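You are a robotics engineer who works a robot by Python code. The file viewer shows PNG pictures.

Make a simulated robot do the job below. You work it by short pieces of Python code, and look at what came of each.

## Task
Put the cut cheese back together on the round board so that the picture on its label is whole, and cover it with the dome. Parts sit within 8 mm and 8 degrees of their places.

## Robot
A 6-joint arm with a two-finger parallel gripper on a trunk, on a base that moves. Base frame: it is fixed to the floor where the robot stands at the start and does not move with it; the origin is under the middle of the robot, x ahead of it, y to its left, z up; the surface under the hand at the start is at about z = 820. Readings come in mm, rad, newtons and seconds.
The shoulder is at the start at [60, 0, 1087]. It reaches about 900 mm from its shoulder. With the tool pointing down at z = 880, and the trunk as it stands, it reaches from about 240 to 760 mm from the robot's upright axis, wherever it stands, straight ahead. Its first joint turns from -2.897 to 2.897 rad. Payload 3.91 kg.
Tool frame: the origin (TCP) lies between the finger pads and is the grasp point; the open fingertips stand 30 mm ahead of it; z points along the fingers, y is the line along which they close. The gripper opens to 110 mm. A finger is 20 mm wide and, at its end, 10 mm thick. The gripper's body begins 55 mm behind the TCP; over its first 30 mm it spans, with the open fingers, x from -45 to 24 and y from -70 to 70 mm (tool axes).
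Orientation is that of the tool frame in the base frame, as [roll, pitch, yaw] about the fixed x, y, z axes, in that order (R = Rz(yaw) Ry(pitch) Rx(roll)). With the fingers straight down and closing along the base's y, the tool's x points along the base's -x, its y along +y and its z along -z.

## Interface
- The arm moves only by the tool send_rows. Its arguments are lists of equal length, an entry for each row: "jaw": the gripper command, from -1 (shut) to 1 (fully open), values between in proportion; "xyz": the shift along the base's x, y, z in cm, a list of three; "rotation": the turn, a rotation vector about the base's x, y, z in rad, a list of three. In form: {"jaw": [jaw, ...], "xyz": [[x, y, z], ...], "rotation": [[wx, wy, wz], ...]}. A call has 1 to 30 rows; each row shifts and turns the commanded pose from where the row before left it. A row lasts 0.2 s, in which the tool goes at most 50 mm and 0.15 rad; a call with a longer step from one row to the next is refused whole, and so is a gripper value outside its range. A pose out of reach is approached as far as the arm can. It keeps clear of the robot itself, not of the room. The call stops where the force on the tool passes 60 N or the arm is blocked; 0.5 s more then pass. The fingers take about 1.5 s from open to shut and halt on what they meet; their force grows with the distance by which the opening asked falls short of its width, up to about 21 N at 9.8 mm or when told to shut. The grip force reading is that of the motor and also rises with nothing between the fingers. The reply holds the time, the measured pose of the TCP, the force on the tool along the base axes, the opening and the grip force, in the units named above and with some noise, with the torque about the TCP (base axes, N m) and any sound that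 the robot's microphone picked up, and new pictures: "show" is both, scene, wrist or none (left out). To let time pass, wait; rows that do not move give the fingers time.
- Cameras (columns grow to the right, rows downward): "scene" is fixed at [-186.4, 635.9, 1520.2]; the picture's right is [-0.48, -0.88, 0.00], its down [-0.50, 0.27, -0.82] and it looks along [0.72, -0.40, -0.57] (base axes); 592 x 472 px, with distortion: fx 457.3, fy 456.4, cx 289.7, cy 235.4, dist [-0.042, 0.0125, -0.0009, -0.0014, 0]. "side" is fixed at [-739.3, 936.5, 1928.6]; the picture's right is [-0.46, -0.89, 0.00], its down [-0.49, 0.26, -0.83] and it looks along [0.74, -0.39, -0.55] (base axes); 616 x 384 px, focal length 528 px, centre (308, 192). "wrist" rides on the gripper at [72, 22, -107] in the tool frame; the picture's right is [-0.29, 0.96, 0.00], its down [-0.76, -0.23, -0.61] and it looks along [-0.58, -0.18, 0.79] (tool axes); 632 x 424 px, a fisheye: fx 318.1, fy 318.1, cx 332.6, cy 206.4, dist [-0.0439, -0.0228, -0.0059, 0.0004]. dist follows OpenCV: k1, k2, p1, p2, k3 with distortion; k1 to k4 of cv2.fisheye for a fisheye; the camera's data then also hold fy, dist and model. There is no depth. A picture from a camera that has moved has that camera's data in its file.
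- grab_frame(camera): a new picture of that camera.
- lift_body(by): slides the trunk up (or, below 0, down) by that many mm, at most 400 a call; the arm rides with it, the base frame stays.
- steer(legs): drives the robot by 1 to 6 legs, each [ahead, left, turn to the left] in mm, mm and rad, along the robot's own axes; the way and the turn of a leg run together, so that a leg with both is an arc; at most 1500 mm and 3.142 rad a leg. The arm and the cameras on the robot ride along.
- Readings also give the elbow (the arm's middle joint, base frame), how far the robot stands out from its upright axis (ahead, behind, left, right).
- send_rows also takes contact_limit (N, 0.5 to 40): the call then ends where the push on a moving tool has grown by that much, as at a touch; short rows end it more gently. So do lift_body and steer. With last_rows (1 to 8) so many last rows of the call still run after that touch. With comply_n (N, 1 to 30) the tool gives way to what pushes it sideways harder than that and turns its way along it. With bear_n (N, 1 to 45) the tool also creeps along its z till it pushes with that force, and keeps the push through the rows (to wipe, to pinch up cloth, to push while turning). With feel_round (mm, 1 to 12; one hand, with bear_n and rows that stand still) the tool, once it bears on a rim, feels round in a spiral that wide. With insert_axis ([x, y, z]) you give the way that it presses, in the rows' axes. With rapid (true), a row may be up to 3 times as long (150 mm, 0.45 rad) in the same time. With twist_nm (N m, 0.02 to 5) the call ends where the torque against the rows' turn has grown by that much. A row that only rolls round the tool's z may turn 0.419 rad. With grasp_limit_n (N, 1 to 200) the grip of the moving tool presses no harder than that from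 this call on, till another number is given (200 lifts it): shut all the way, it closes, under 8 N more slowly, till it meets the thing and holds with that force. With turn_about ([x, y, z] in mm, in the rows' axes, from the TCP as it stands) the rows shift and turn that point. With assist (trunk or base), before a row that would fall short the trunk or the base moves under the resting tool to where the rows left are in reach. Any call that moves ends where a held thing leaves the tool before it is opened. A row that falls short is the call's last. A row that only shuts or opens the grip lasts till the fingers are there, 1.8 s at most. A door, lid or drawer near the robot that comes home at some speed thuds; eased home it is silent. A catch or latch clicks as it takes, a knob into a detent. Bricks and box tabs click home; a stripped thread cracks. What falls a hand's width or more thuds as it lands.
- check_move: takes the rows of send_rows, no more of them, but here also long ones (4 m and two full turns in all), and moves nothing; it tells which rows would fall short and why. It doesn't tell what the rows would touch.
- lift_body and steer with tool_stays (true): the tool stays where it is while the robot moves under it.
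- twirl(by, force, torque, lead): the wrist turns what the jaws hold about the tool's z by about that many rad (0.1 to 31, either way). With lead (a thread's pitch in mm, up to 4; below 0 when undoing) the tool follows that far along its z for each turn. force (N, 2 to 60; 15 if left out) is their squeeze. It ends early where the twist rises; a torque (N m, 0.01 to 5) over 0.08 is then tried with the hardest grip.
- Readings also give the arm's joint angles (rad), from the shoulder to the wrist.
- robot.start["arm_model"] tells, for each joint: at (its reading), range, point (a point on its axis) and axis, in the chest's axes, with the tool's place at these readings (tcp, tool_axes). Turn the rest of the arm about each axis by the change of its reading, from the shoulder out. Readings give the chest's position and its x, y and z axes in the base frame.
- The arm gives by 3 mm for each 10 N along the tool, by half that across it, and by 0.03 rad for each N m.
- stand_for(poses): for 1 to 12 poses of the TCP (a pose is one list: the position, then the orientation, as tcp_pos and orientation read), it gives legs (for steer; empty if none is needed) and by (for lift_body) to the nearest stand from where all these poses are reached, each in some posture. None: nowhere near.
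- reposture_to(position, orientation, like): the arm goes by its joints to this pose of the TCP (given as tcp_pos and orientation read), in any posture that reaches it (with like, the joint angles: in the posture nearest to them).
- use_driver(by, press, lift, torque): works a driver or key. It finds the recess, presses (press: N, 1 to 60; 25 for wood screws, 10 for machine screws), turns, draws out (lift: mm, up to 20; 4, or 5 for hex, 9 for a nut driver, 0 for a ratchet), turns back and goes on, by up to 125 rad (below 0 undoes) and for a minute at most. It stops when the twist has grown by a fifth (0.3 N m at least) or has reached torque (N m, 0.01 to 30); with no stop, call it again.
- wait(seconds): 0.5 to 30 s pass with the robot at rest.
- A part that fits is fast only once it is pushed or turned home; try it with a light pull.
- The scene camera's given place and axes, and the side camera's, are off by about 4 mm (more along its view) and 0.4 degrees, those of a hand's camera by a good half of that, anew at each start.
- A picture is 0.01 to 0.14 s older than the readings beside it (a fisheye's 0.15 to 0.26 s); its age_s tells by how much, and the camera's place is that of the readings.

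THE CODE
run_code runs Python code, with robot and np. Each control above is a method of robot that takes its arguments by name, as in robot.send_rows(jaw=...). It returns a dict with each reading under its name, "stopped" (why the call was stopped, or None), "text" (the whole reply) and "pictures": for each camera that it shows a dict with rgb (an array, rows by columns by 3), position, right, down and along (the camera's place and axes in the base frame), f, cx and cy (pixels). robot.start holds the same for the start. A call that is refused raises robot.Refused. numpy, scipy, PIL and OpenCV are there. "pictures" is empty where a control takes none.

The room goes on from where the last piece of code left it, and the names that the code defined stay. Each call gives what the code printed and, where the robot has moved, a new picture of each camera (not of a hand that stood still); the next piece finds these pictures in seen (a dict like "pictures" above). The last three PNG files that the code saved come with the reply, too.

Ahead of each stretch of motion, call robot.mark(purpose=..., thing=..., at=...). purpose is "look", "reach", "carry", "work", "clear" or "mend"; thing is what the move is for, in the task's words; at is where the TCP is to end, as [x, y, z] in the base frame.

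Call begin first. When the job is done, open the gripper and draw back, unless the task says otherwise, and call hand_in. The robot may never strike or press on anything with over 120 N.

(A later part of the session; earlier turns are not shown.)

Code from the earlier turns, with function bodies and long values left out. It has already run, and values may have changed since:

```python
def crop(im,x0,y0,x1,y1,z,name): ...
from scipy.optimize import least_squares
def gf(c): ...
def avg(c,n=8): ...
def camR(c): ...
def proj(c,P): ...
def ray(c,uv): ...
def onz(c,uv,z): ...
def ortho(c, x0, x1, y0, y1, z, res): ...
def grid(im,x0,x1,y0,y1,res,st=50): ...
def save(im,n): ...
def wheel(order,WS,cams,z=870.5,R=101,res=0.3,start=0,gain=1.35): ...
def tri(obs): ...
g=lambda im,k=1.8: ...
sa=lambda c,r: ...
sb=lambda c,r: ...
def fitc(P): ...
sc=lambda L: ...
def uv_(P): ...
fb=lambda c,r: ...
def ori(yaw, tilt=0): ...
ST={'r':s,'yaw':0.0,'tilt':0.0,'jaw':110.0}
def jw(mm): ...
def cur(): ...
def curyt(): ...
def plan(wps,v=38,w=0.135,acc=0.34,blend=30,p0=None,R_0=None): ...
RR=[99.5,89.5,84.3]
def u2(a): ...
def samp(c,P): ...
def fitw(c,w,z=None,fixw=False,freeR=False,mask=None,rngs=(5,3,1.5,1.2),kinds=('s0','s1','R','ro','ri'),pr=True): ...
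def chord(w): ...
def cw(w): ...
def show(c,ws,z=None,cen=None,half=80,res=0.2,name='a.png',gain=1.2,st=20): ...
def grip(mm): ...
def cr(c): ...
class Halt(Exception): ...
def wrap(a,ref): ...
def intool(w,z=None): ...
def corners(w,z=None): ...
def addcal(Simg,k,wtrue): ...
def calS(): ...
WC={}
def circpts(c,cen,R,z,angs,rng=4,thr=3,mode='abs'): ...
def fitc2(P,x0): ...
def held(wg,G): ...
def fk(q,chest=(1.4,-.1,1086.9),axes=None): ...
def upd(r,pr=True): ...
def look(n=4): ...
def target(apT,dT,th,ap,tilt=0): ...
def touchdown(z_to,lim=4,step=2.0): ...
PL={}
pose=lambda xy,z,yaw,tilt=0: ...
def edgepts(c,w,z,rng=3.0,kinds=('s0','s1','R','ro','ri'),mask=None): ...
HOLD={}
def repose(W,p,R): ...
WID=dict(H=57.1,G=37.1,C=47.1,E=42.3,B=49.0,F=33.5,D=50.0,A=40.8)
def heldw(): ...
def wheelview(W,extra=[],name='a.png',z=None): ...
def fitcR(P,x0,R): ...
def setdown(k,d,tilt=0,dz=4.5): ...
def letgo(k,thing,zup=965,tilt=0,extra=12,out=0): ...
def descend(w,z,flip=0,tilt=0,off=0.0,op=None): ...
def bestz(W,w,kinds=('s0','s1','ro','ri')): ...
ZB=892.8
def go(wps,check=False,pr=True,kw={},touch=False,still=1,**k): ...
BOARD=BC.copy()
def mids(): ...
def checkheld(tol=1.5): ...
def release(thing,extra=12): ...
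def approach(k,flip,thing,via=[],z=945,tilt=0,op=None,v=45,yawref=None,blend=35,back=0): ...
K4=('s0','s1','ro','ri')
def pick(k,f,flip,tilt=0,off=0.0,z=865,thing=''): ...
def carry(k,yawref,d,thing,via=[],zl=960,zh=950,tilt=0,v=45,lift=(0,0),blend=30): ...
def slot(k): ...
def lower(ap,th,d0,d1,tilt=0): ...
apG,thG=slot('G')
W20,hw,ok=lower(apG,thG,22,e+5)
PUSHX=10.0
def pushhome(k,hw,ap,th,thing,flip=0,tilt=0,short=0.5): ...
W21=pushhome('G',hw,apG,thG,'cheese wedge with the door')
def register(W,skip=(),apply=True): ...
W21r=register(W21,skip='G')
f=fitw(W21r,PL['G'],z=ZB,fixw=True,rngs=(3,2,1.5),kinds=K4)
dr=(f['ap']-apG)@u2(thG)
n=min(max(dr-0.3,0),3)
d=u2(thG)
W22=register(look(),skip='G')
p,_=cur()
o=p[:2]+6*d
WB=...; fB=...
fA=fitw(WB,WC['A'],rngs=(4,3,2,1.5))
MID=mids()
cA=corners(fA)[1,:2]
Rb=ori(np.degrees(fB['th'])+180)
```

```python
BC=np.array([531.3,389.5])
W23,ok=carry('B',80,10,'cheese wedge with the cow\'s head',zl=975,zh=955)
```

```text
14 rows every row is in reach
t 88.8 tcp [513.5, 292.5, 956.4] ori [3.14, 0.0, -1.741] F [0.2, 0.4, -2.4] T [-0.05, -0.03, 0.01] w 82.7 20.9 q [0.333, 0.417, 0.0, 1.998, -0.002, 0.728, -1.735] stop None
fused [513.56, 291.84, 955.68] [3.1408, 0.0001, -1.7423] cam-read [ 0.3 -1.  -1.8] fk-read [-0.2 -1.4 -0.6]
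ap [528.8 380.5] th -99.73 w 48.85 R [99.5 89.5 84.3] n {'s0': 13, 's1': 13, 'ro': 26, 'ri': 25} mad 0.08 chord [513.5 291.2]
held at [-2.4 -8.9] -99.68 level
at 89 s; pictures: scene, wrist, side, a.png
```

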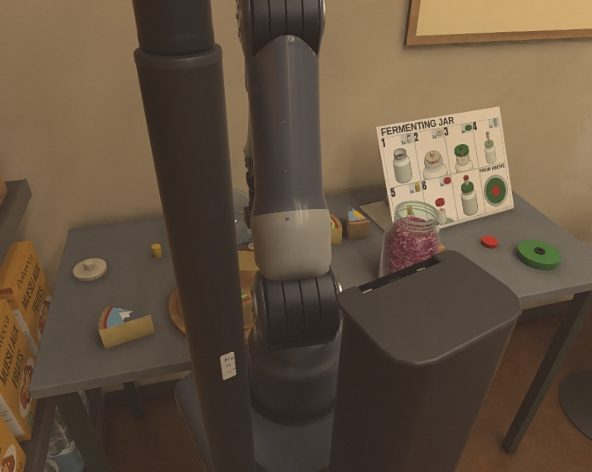

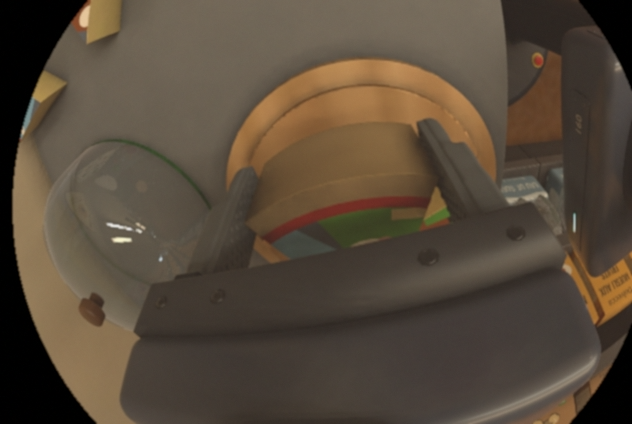

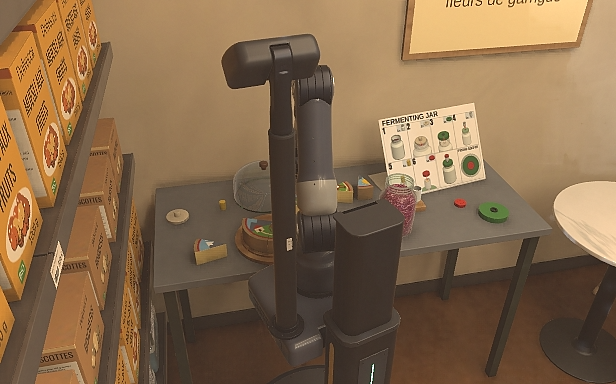

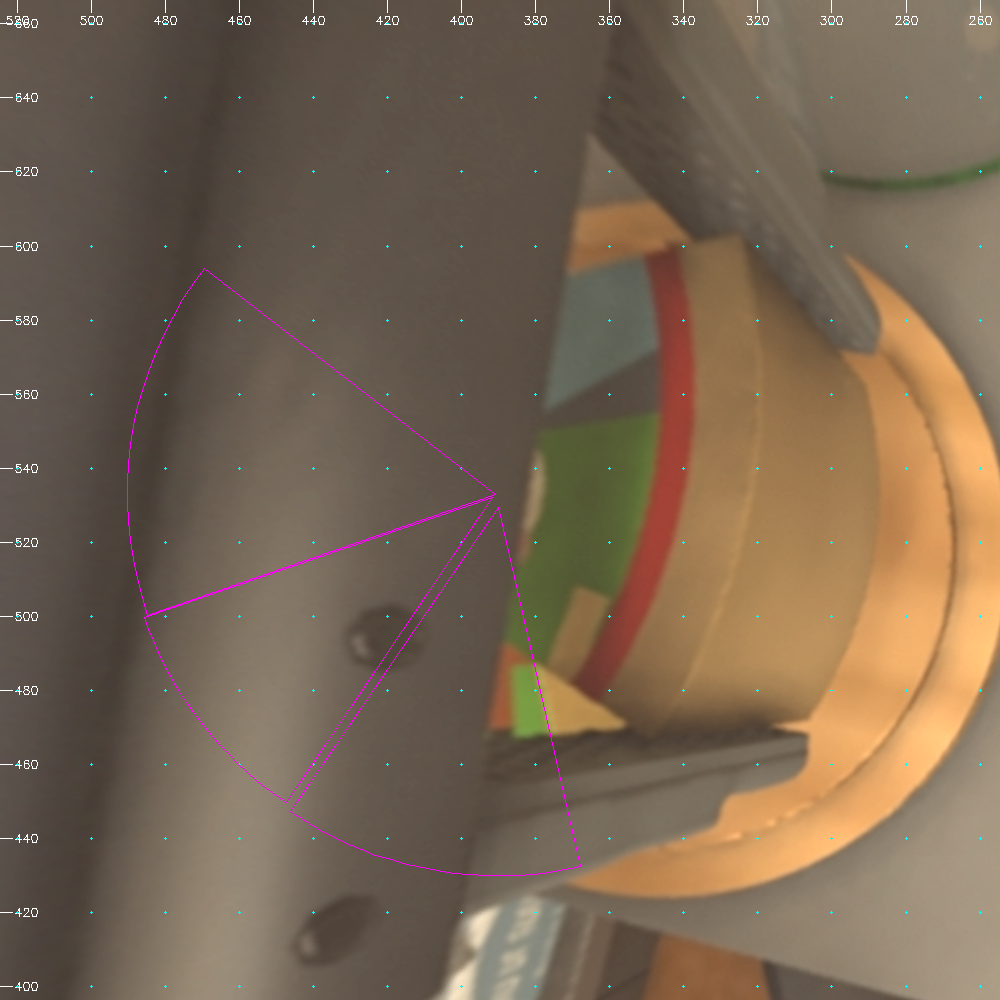

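```python
def rimfit(W,angs,z=832.5):
    P=circpts(W,BOARD,127.7,z,angs,rng=4,thr=8); a=fitcR(P,BOARD,127.7); print('rim',a,fitc2(P,[*BOARD,128])); return a[0]
c_=rimfit(W23,list(range(190,305,2)))
thB=np.radians(MID['B'])
W24,hw,ok=lower(BC+np.clip(c_-BOARD,-2,2)*.5,thB,10,2.0)
c_=rimfit(W24,list(range(225,295,2)))
wheelview(W24,[hw])
```

```text
rim (array([530.8, 389.8]), np.float64(0.08), 58) (array([530.6, 389.3, 127.2]), np.float64(0.06), 58)
t 90.9 tcp [517.7, 296.4, 888.8] ori [3.139, -0.001, -1.744] F [0.2, 0.3, -2.4] T [-0.05, 0.02, -0.01] w 82.7 21.3 q [0.316, 0.611, 0.0, 2.023, 0.0, 0.51, -1.717] stop None
t 92.3 tcp [517.0, 297.7, 886.5] ori [-3.14, 0.0, -1.741] F [-0.4, -0.5, -1.3] T [-0.04, -0.02, -0.02] w 82.7 20.9 q [0.316, 0.62, 0.0, 2.023, 0.0, 0.499, -1.717] stop stopped in row 4: the force on the tool changed by as much as was asked; the commanded pose now lies on the row's line, as far along as the tool got
fused [516.81, 296.7, 886.22] [-3.1406, 0.0007, -1.7424] cam-read [ 0.1 -2.  -0.6] fk-read [-1.  -1.5 -0.4]
ap [532.  385.3] th -99.67 w 48.83 R [99.5 89.5 84.3] n {'s0': 13, 's1': 13, 'ro': 26, 'ri': 25} mad 0.07 chord [516.8 296. ]
held at [ 0.8 -4. ] -99.69 level
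rim (array([529.1, 388.3]), np.float64(0.07), 35) (array([529.2, 388.9, 128.3]), np.float64(0.07), 35)
at 92 s; pictures: scene, wrist, side, a.png
```

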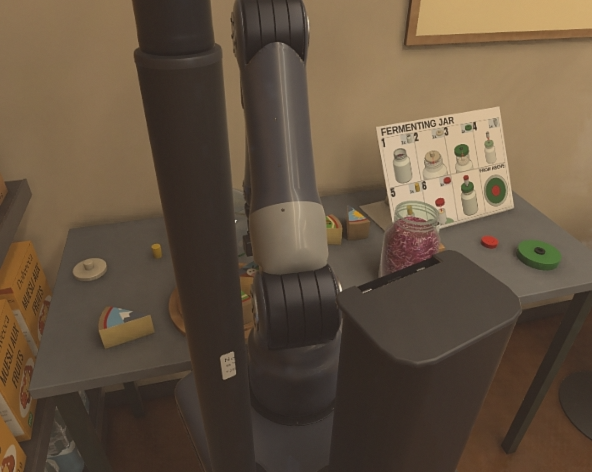

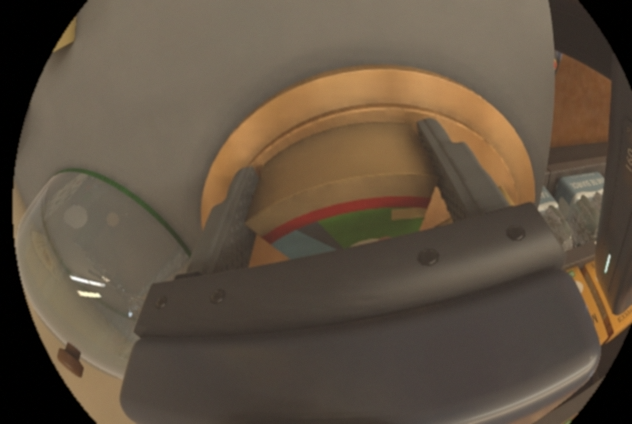

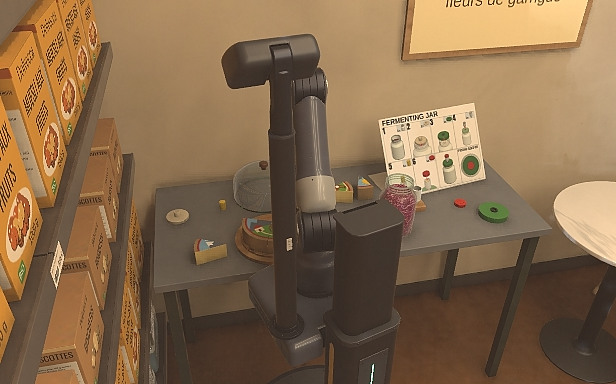

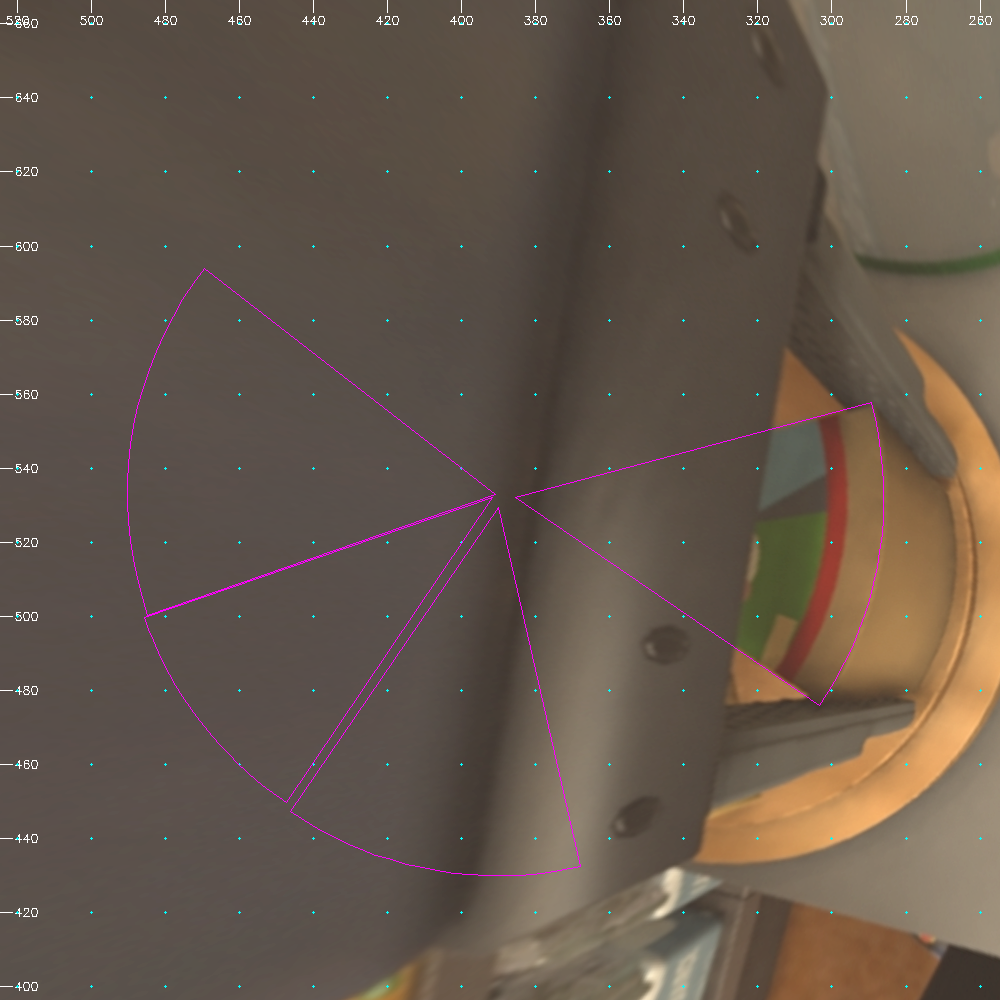

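```python
PL['B']=dict(hw,ap=hw['ap']+[0.3,0.6],z=ZB)
OFFS=np.array([0.5,0.0])
release('cheese wedge with the cow\'s head')
p,_=cur()
WD,fD=approach('D',0,'cheese wedge with the cloud',via=[([p[0],p[1],975],ST['yaw'],0,ST['jaw'])],blend=30,tilt=15,z=948,back=14,op=102)
```

```text
t 92.8 tcp [517.1, 299.0, 884.9] ori [-3.142, -0.004, -1.743] F [-0.9, -0.3, 0.1] T [-0.02, 0.0, 0.02] w 94.5 0.0 q [0.314, 0.62, 0.0, 2.025, -0.002, 0.497, -1.714] stop None
20 rows every row is in reach
t 97.6 tcp [804.5, 77.2, 949.0] ori [3.14, 0.265, 2.568] F [-1.0, -0.1, 0.2] T [0.0, 0.02, 0.0] w 101.7 0.0 q [0.487, 1.093, 0.0, 0.796, -0.026, 0.986, 0.096] stop None
fused [804.02, 76.92, 949.18] [3.1401, 0.2663, 2.5661] cam-read [-0.3 -0.8  0.6] fk-read [-1.7 -0.1 -0. ]
ap [742.4 111.7] th -32.65 w 52.72 R [99.5 89.5 84.3] n {'s0': 45, 's1': 36, 'R': 28, 'ro': 28, 'ri': 28} mad 0.11 chord [817.5  63.6]
in tool: apex [88.8 -4.4 57. ] chord [ 2.8 -4.  80.5] dir [-0.965  0.005  0.263]
chord width 88.35819821831635
at 98 s; pictures: scene, wrist, side, a.png
```

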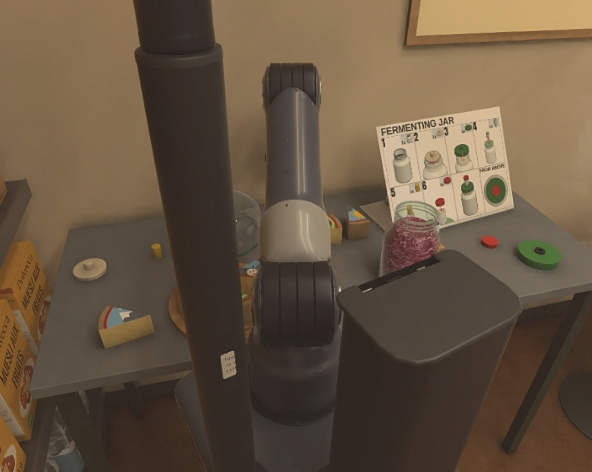

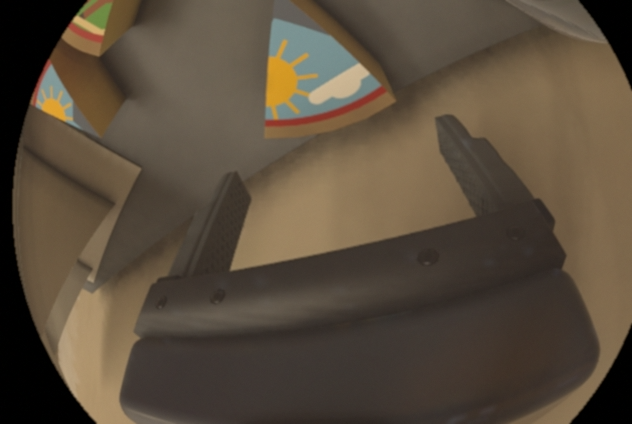

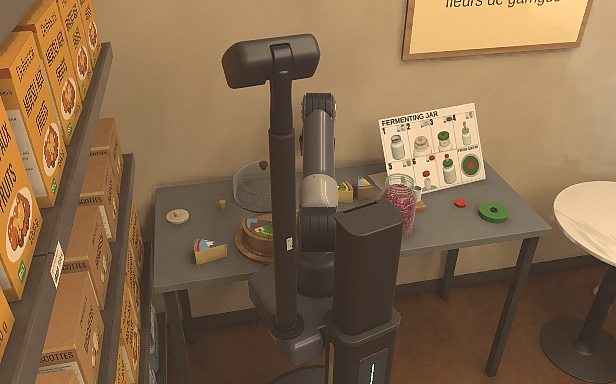

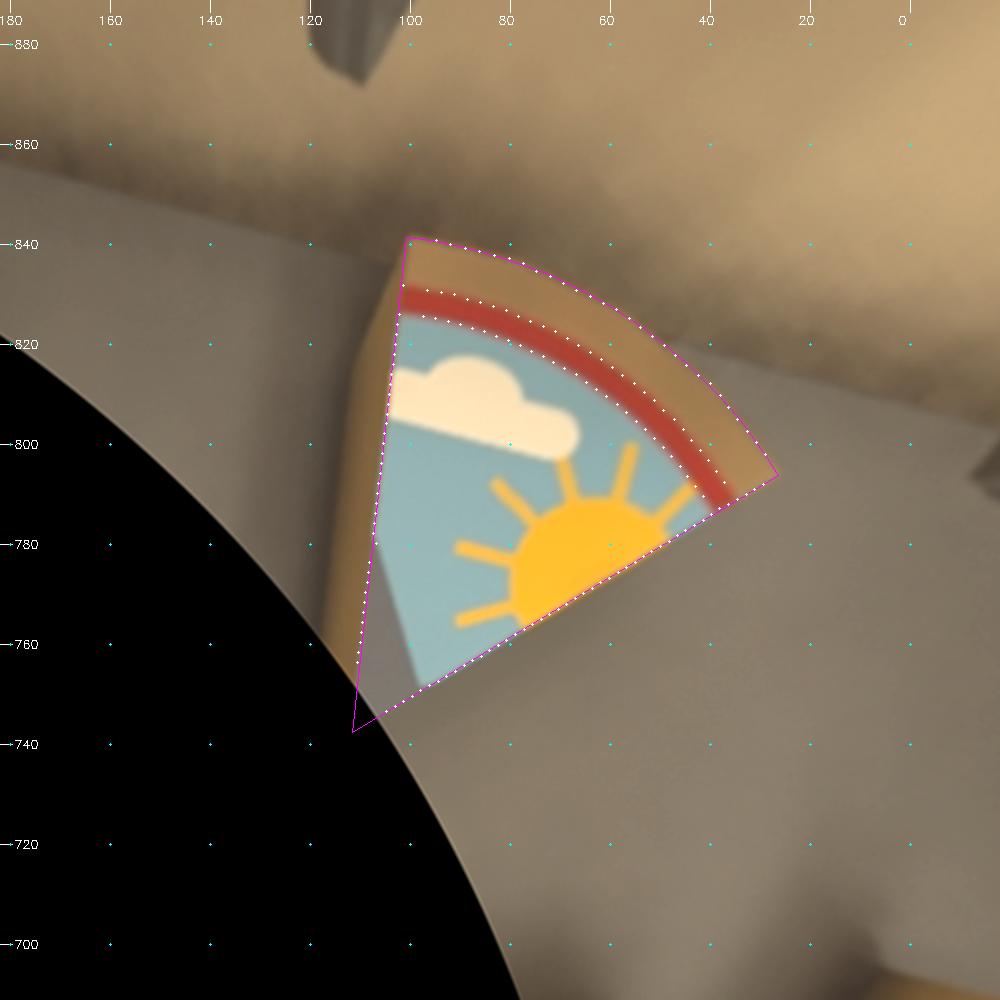

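```python
WID['D']=52.7; WID['B']=49.2; MID=mids(); print(MID)
ST['jaw']=104.0
pick('D',fD,0,tilt=15,off=-3.0,z=865)
```

```text
{'H': 79.5, 'G': 126.53116705326957, 'C': 168.56233410653914, 'E': 213.24350115980872, 'B': 258.9746682130783, 'F': 300.30583526634786, 'D': 343.38700231961747, 'A': 390.34350115980874}
t 101.4 tcp [812.3, 65.2, 867.0] ori [-3.141, 0.264, 2.569] F [0.4, 0.3, 0.7] T [0.01, 0.03, 0.0] w 103.5 0.2 q [0.497, 1.26, 0.0, 0.723, -0.024, 0.894, 0.087] stop None
fused [812.85, 64.84, 866.51] [-3.1408, 0.2643, 2.5677] cam-read [ 2.  -1.  -0.9] fk-read [-0.5 -0.2 -0.9]
ap [740.9 112.1] th -33.08 w 52.72 R [99.5 89.5 84.3] n {'s0': 45, 's1': 39, 'ro': 28, 'ri': 28} mad 0.19 chord [815.6  63.5]
in tool: apex [ 82.    0.6 -26.6] chord [-4.   0.3 -3.4] dir [-0.965 -0.003  0.261]
t 102.5 tcp [812.5, 65.5, 867.0] ori [-3.136, 0.261, 2.578] F [-0.6, -0.7, 0.5] T [-0.04, -0.04, -0.01] w 87.3 21.1 q [0.496, 1.262, 0.0, 0.721, -0.028, 0.897, 0.08] stop None
fused [812.97, 65.01, 866.31] [-3.1358, 0.2619, 2.5772] cam-read [ 2.  -1.3 -1. ] fk-read [-0.9 -0.2 -1.7]
ap [742.4 111.4] th -33.35 w 52.72 R [99.5 89.5 84.3] n {'s0': 45, 's1': 38, 'ro': 28, 'ri': 28} mad 0.1 chord [816.8  62.4]
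in tool: apex [ 80.4   1.3 -26.2] chord [-5.7 -0.2 -3.1] dir [-0.966 -0.016  0.259]
grip 87.3 chord 88.4 w from grip 52.04
at 103 s; pictures: scene, wrist, side, b.png
```

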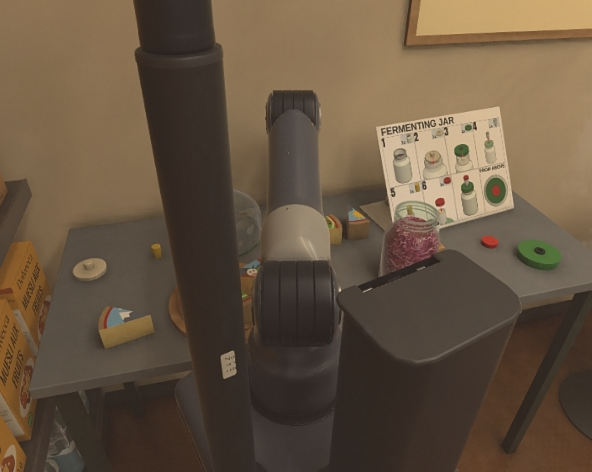

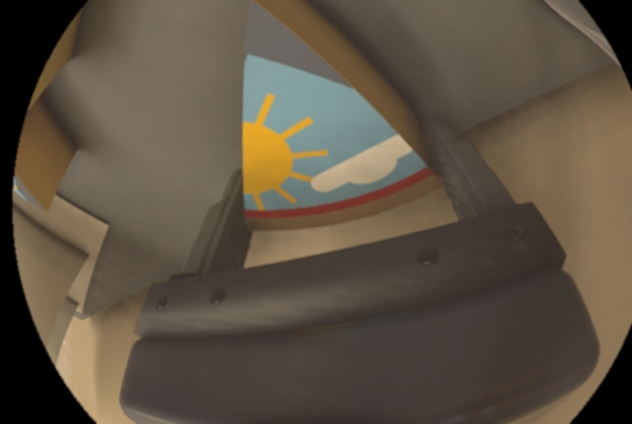

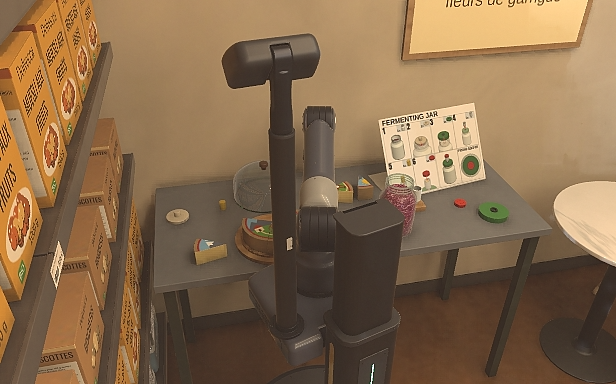

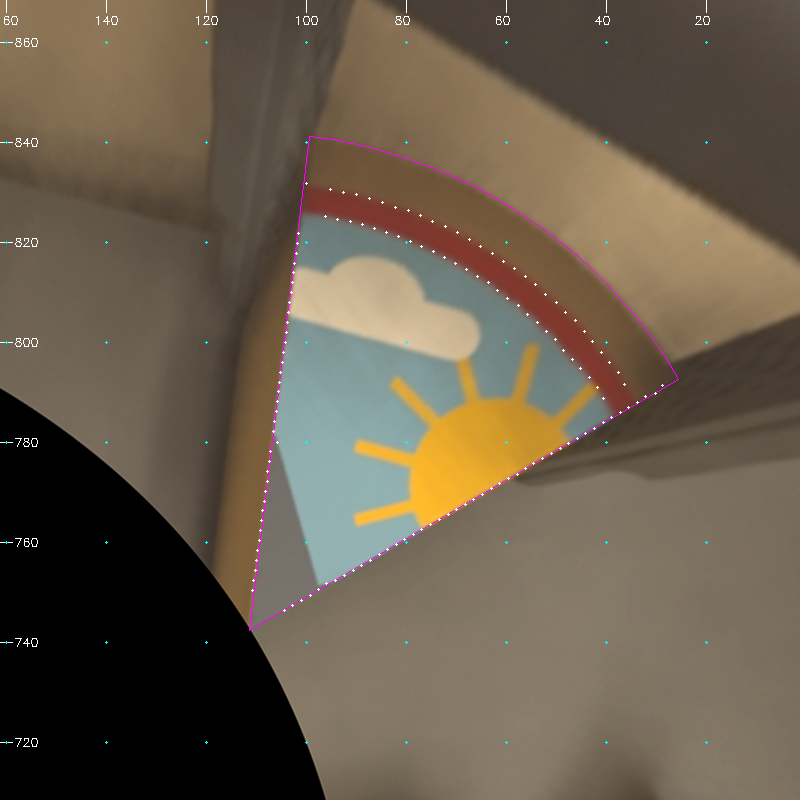

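```python
WID['D']=52.2; MID=mids()
HOLD['w']['w']=np.radians(52.5)
W25,ok=carry('D',-17,10,'cheese wedge with the cloud',via=[([668,195,978],-25,15,0)],zl=975,zh=958,tilt=15,lift=(-12,5),blend=40)
W25r=register(W25,apply=False); wheelview(W25r)
```

```text
14 rows every row is in reach
t 106.3 tcp [623.9, 364.2, 957.0] ori [-3.139, 0.259, 2.868] F [0.3, -0.3, -3.1] T [0.05, -0.05, 0.02] w 87.3 20.9 q [0.051, 0.51, 0.0, 1.871, -0.117, 0.51, 0.314] stop None
fused [623.37, 364.4, 956.92] [-3.1393, 0.2599, 2.868] cam-read [-0.7  0.3  0.4] fk-read [-1.3  0.4 -0.9]
ap [542.2 388.6] th -16.66 w 52.36 R [99.5 89.5 84.3] n {'s0': 45, 's1': 32, 'ro': 28, 'ri': 28} mad 0.09 chord [627.7 363. ]
held at [11.1 -1. ] -16.64 level
register [-1.5  2.6 -0.2] n 52 mad 0.09
at 106 s; pictures: scene, wrist, side, a.png
```

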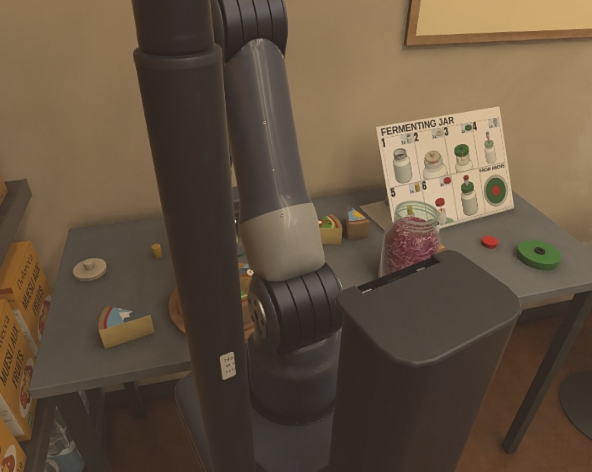

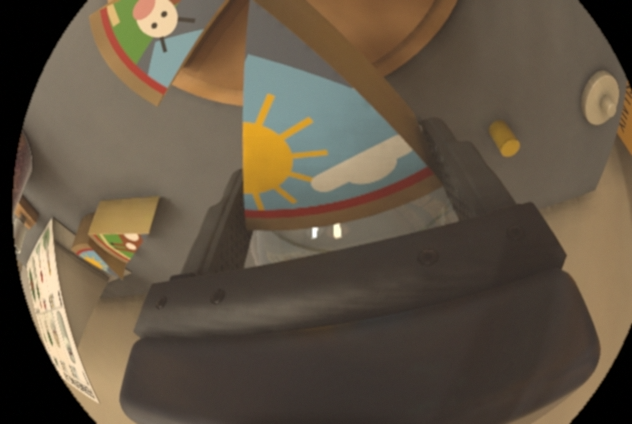

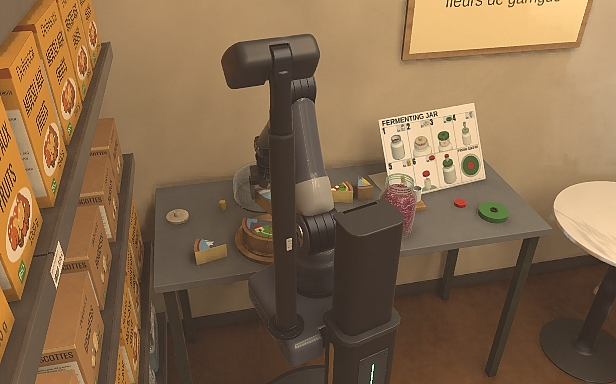

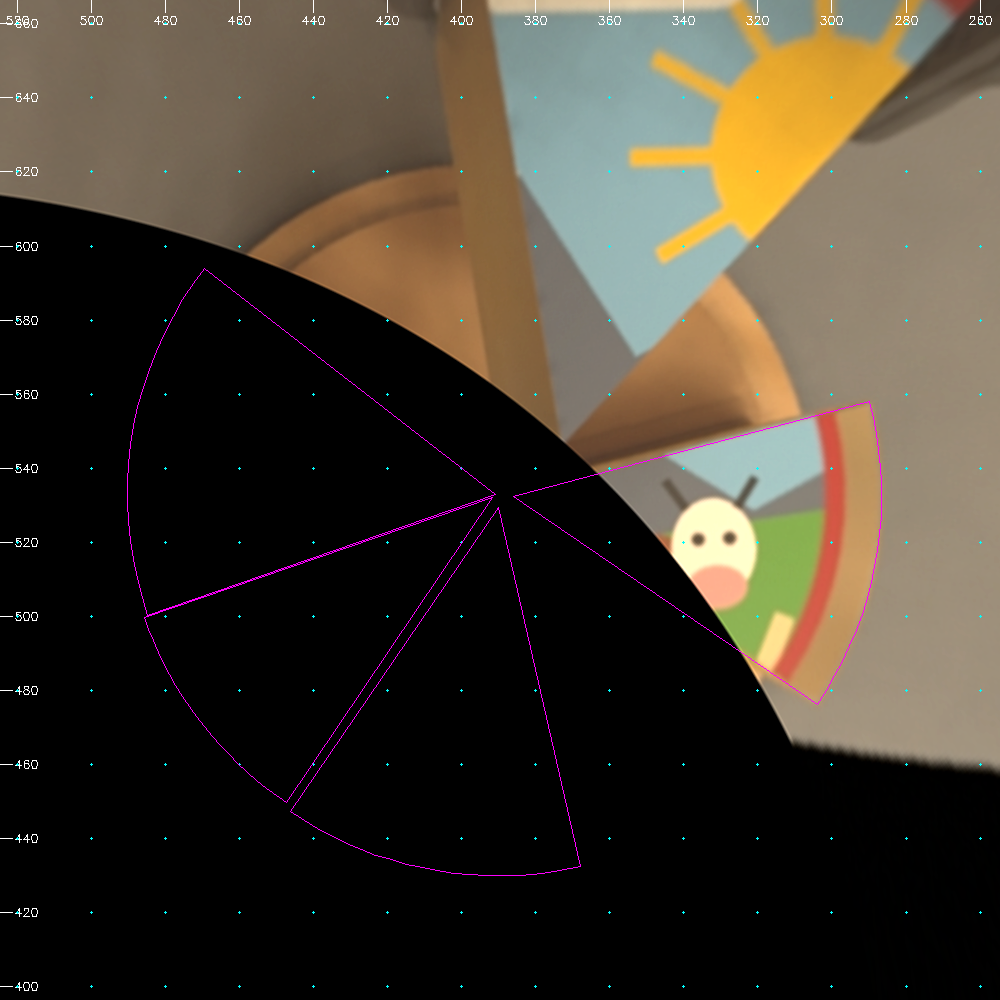

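```python
c_=rimfit(W25,list(range(8,44,2))+list(range(-66,-42,2)))
fb_=fitw(W25,PL['B'],z=ZB,fixw=True,rngs=(4,3,2,1.5))
dsh=(BOARD-c_); print(dsh)
PL['B']['ap']=(PL['B']['ap']+fb_['ap']+dsh)/2; print(PL['B']['ap'])
ST['r']=dict(ST['r'],tcp_pos=(np.array(ST['r']['tcp_pos'])+np.r_[np.clip(dsh,-2,2)*.6,0]).tolist())
for thd in (343.5,344,344.5,345):
    PL['D']=dict(ap=BC+2.0*u2(np.radians(thd)),th=np.radians(thd),w=np.radians(52.2),z=ZB); print(thd); slot('F'); slot('A')
slot('E'); PL.pop('D')
```

```text
rim (array([531.4, 386.7]), np.float64(0.05), 26) (array([531.3, 386.8, 127.8]), np.float64(0.04), 26)
ap [534.1 383.3] th -99.53 w 49.33 R [99.5 89.5 84.3] n {'s0': 2, 's1': 24, 'R': 26, 'ro': 26, 'ri': 26} mad 0.09 chord [519.1 294.1]
[-1.9  2.5]
[532.30475932 385.94889066]
343.5
slot F angle 32.4 mouth 57.9 chord 57.4 apex [ 1.6 -2.3] th -58.8
slot A angle 42.5 mouth 73.9 chord 70.1 apex [1.4 0.1] th 390.9
344
slot F angle 32.9 mouth 58.8 chord 57.4 apex [ 1.5 -2.2] th -58.6
slot A angle 42.0 mouth 73.1 chord 70.1 apex [1.6 0.2] th 391.1
344.5
slot F angle 33.4 mouth 59.6 chord 57.4 apex [ 1.5 -2.1] th -58.3
slot A angle 41.5 mouth 72.2 chord 70.1 apex [1.7 0.3] th 391.4
345
slot F angle 33.9 mouth 60.5 chord 57.4 apex [ 1.4 -1.9] th -58.1
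slot A angle 41.0 mouth 71.4 chord 70.1 apex [1.9 0.4] th 391.6
slot E angle 42.8 mouth 77.7 chord 71.8 apex [-0.3 -1.4] th 214.2
at 106 s; pictures: none, as the robot has not moved
```

```python
ST['r']=dict(ST['r'],tcp_pos=(np.array(ST['r']['tcp_pos'])+[-0.5,1.2,0]).tolist())
W26,hw,ok=lower(BC,np.radians(344.5),10,2.5,tilt=15)
W26r=register(W26); hw=heldw(); print((hw['ap']-BC).round(1)); c_=rimfit(W26r,list(range(20,44,2))+list(range(-66,-52,2)))
wheelview(W26r,[hw])
```

```text
t 108.2 tcp [616.8, 361.1, 891.4] ori [3.136, 0.264, 2.882] F [-0.3, -0.4, -2.7] T [-0.01, -0.06, 0.01] w 87.3 21.3 q [0.068, 0.67, 0.0, 1.916, -0.147, 0.298, 0.323] stop None
t 109.5 tcp [616.9, 361.4, 888.8] ori [3.136, 0.264, 2.884] F [-0.2, -0.2, -2.3] T [-0.01, -0.07, 0.04] w 87.3 20.8 q [0.066, 0.679, 0.0, 1.916, -0.155, 0.29, 0.332] stop stopped in row 4: the force on the tool changed by as much as was asked; the commanded pose now lies on the row's line, as far along as the tool got
fused [616.67, 360.92, 888.14] [3.1369, 0.2641, 2.8832] cam-read [-0.3 -1.5 -1.1] fk-read [-0.6  0.1 -1.3]
ap [535.4 383.5] th -15.7 w 52.48 R [99.5 89.5 84.3] n {'s0': 45, 's1': 5, 'ro': 28, 'ri': 28} mad 0.09 chord [621.3 359.3]
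held at [ 4.  -5.9] -15.66 level
register [-1.   1.4 -0.2] n 61 mad 0.09
[ 3.  -4.5]
rim (array([529.4, 389.1]), np.float64(0.04), 19) (array([529.7, 389. , 127.5]), np.float64(0.04), 19)
at 109 s; pictures: scene, wrist, side, a.png
```

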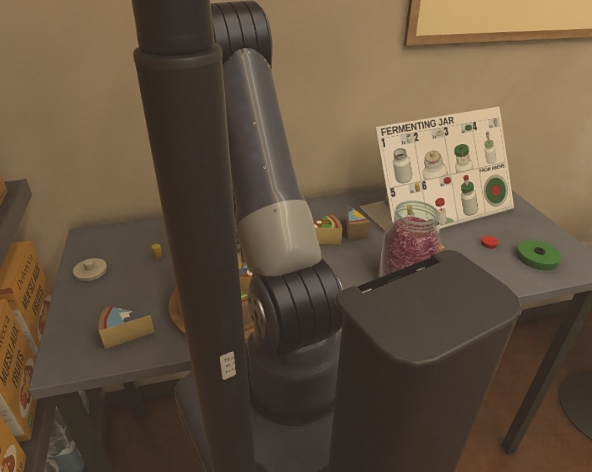

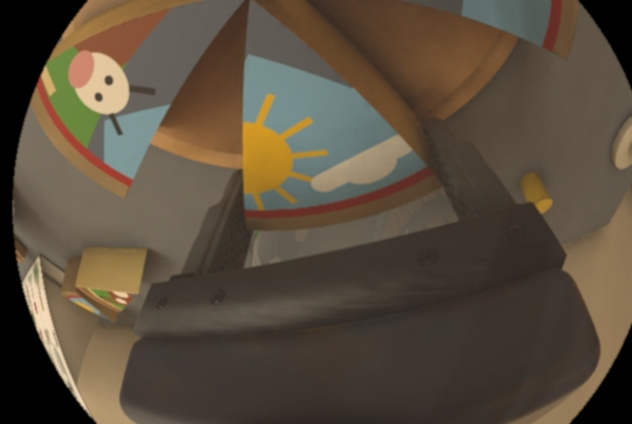

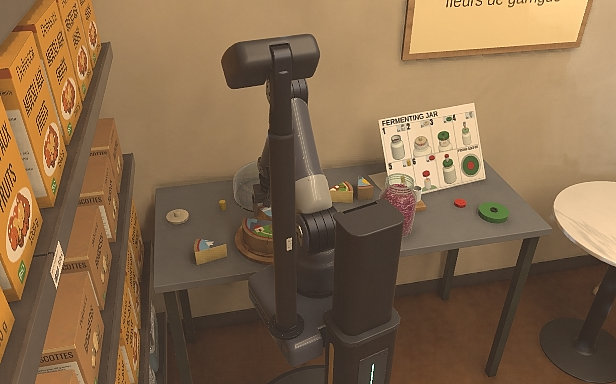

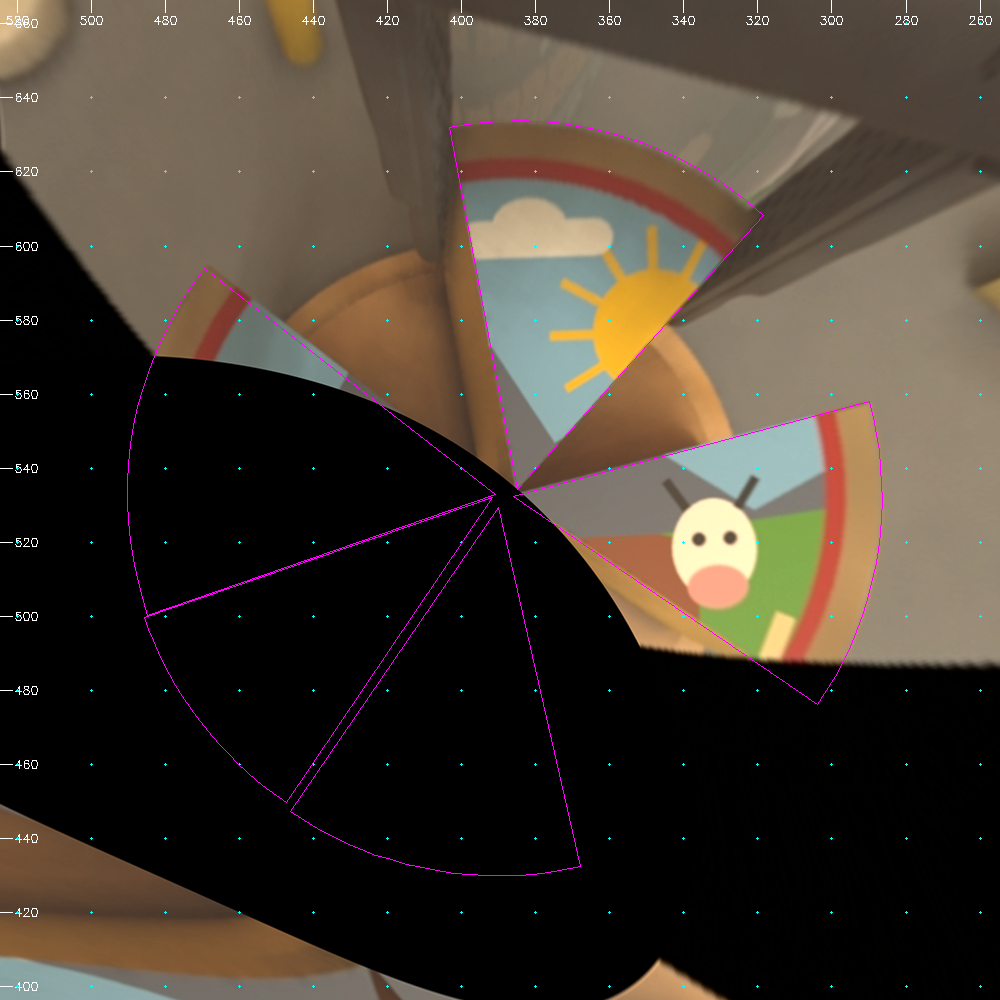

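```python
want=BC+2.3*u2(np.radians(344.5)); dlt=want-hw['ap']; print(dlt)
p,_=cur()
go([([p[0]+dlt[0],p[1]+dlt[1],p[2]-0.3],ST['yaw'],15,0)],v=3,acc=1)
W27,hw,ok=checkheld(); W27r=register(W27); hw=heldw(); print((hw['ap']-BC).round(1),np.degrees(hw['th']))
PL['D']=dict(hw,w=np.radians(52.2),z=ZB); slot('F'); slot('A'); wheelview(W27r)
```

```text
[-0.78352335  3.8434925 ]
t 110.3 tcp [616.9, 366.9, 888.3] ori [-3.139, 0.264, 2.892] F [-0.1, -0.9, -1.9] T [0.01, -0.07, 0.04] w 87.3 20.8 q [0.049, 0.675, 0.0, 1.918, -0.185, 0.293, 0.368] stop None
fused [616.93, 366.74, 888.81] [-3.14, 0.2642, 2.8908] cam-read [ 0.5 -0.2  1.3] fk-read [-0.6 -0.4  0.4]
ap [535.6 388.7] th -15.23 w 52.59 R [99.5 89.5 84.3] n {'s0': 45, 's1': 6, 'ro': 28, 'ri': 28} mad 0.08 chord [621.6 365.3]
held at [ 4.1 -0.5] -15.32 level
register [-1.7  0.2 -1. ] n 62 mad 0.11
[ 2.4 -0.3] -15.321476938352385
slot F angle 33.6 mouth 60.5 chord 57.4 apex [ 1.7 -1.9] th -58.2
slot A angle 41.4 mouth 72.0 chord 70.1 apex [2.  0.4] th 31.5
at 110 s; pictures: scene, wrist, side, a.png
```

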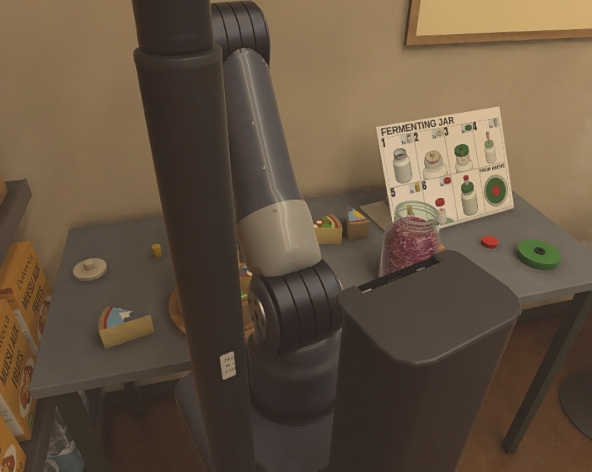

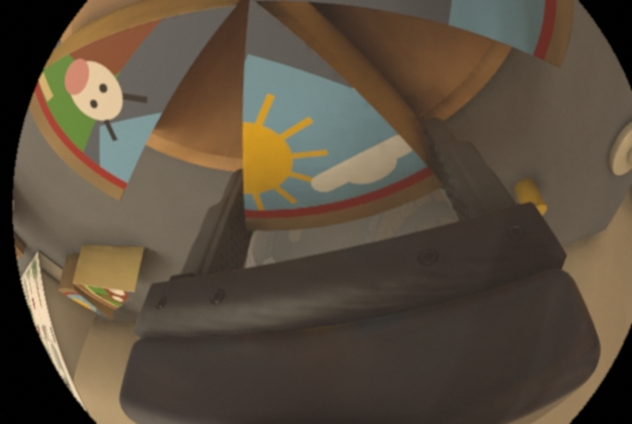

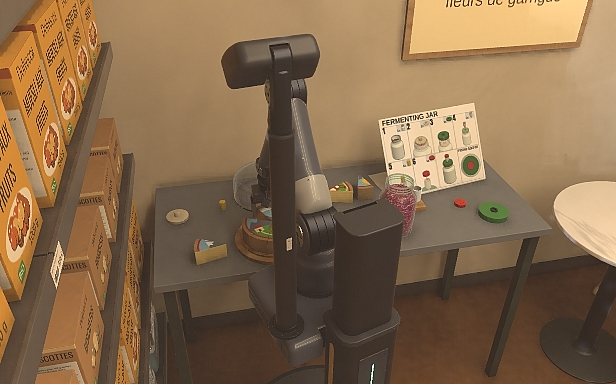

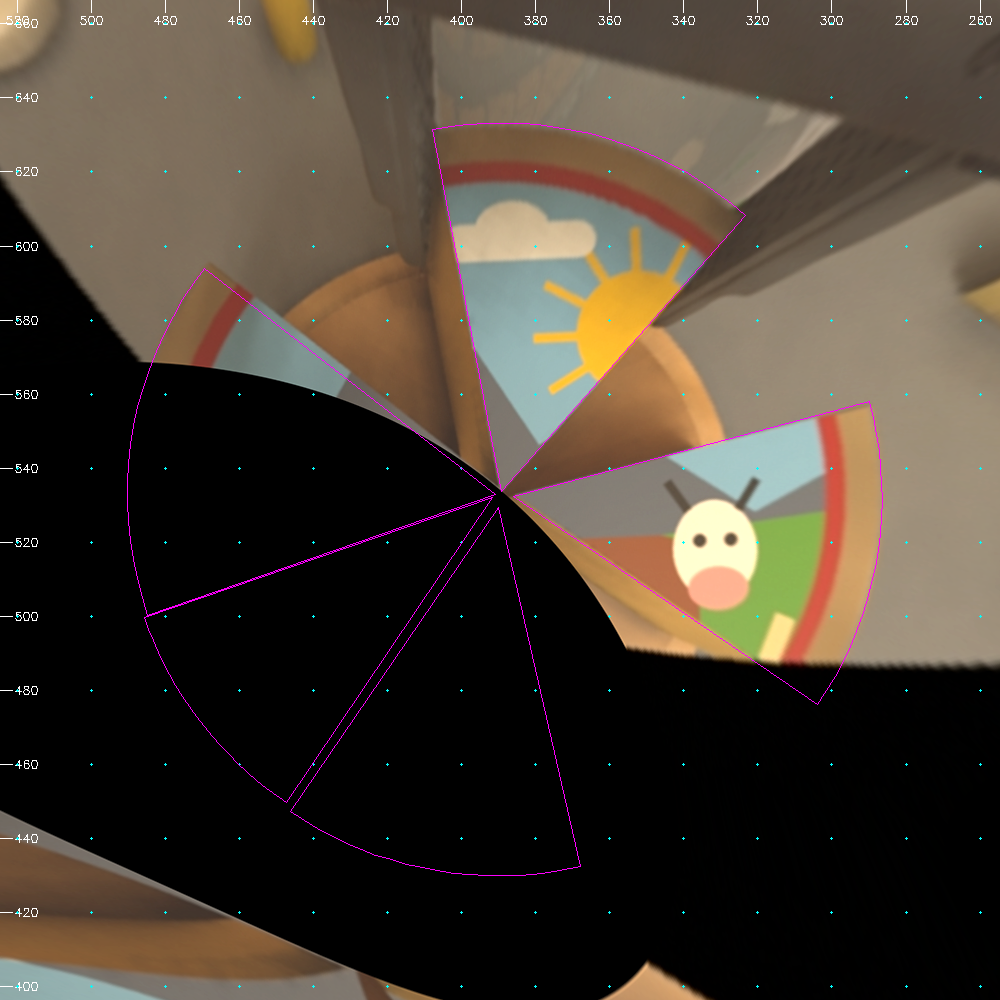

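```python
OFFS=np.array([2.0,-2.0])
release('cheese wedge with the cloud')
p,_=cur()
WE,fE=approach('E',0,'cheese wedge with the front legs',via=[([p[0]-3,p[1]+1,972],ST['yaw'],15,ST['jaw'])],blend=28,z=948,op=90)
fF=fitw(WE,dict(WC['F'],ap=WC['F']['ap']+OFFS),rngs=(5,3,2,1.5)); show(WE,[fE,fF],cen=[630,30],half=110)
```

```text
t 110.9 tcp [616.2, 366.1, 889.3] ori [-3.137, 0.264, 2.892] F [-0.1, -0.2, -0.4] T [-0.02, 0.0, -0.01] w 99.5 0.1 q [0.049, 0.675, 0.0, 1.92, -0.188, 0.291, 0.372] stop None
17 rows every row is in reach
t 115.3 tcp [626.8, 38.8, 946.7] ori [3.139, 0.001, 1.348] F [0.0, -0.2, -0.5] T [0.0, -0.04, 0.02] w 90.3 0.0 q [0.71, 0.897, 0.0, 1.168, 0.003, 1.073, 1.077] stop None
fused [626.84, 38.95, 946.52] [3.1383, -0.0, 1.3483] cam-read [-0.5 -0.7 -0.6] fk-read [1.  1.7 0. ]
ap [644.3 127. ] th -101.4 w 43.2 R [99.5 89.5 84.3] n {'s0': 42, 's1': 34, 'R': 22, 'ro': 22, 'ri': 22} mad 0.08 chord [626.   36.3]
in tool: apex [89.7 -2.7 75.7] chord [-2.7 -0.5 75.7] dir [-1.     0.023  0.   ]
chord width 73.25240637105595
ap [682.5 -37.7] th 164.22 w 34.39 R [99.5 89.5 84.3] n {'s0': 34, 's1': 44, 'R': 17, 'ro': 17, 'ri': 17} mad 0.16 chord [591.  -11.8]
at 115 s; pictures: scene, wrist, side, a.png
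```

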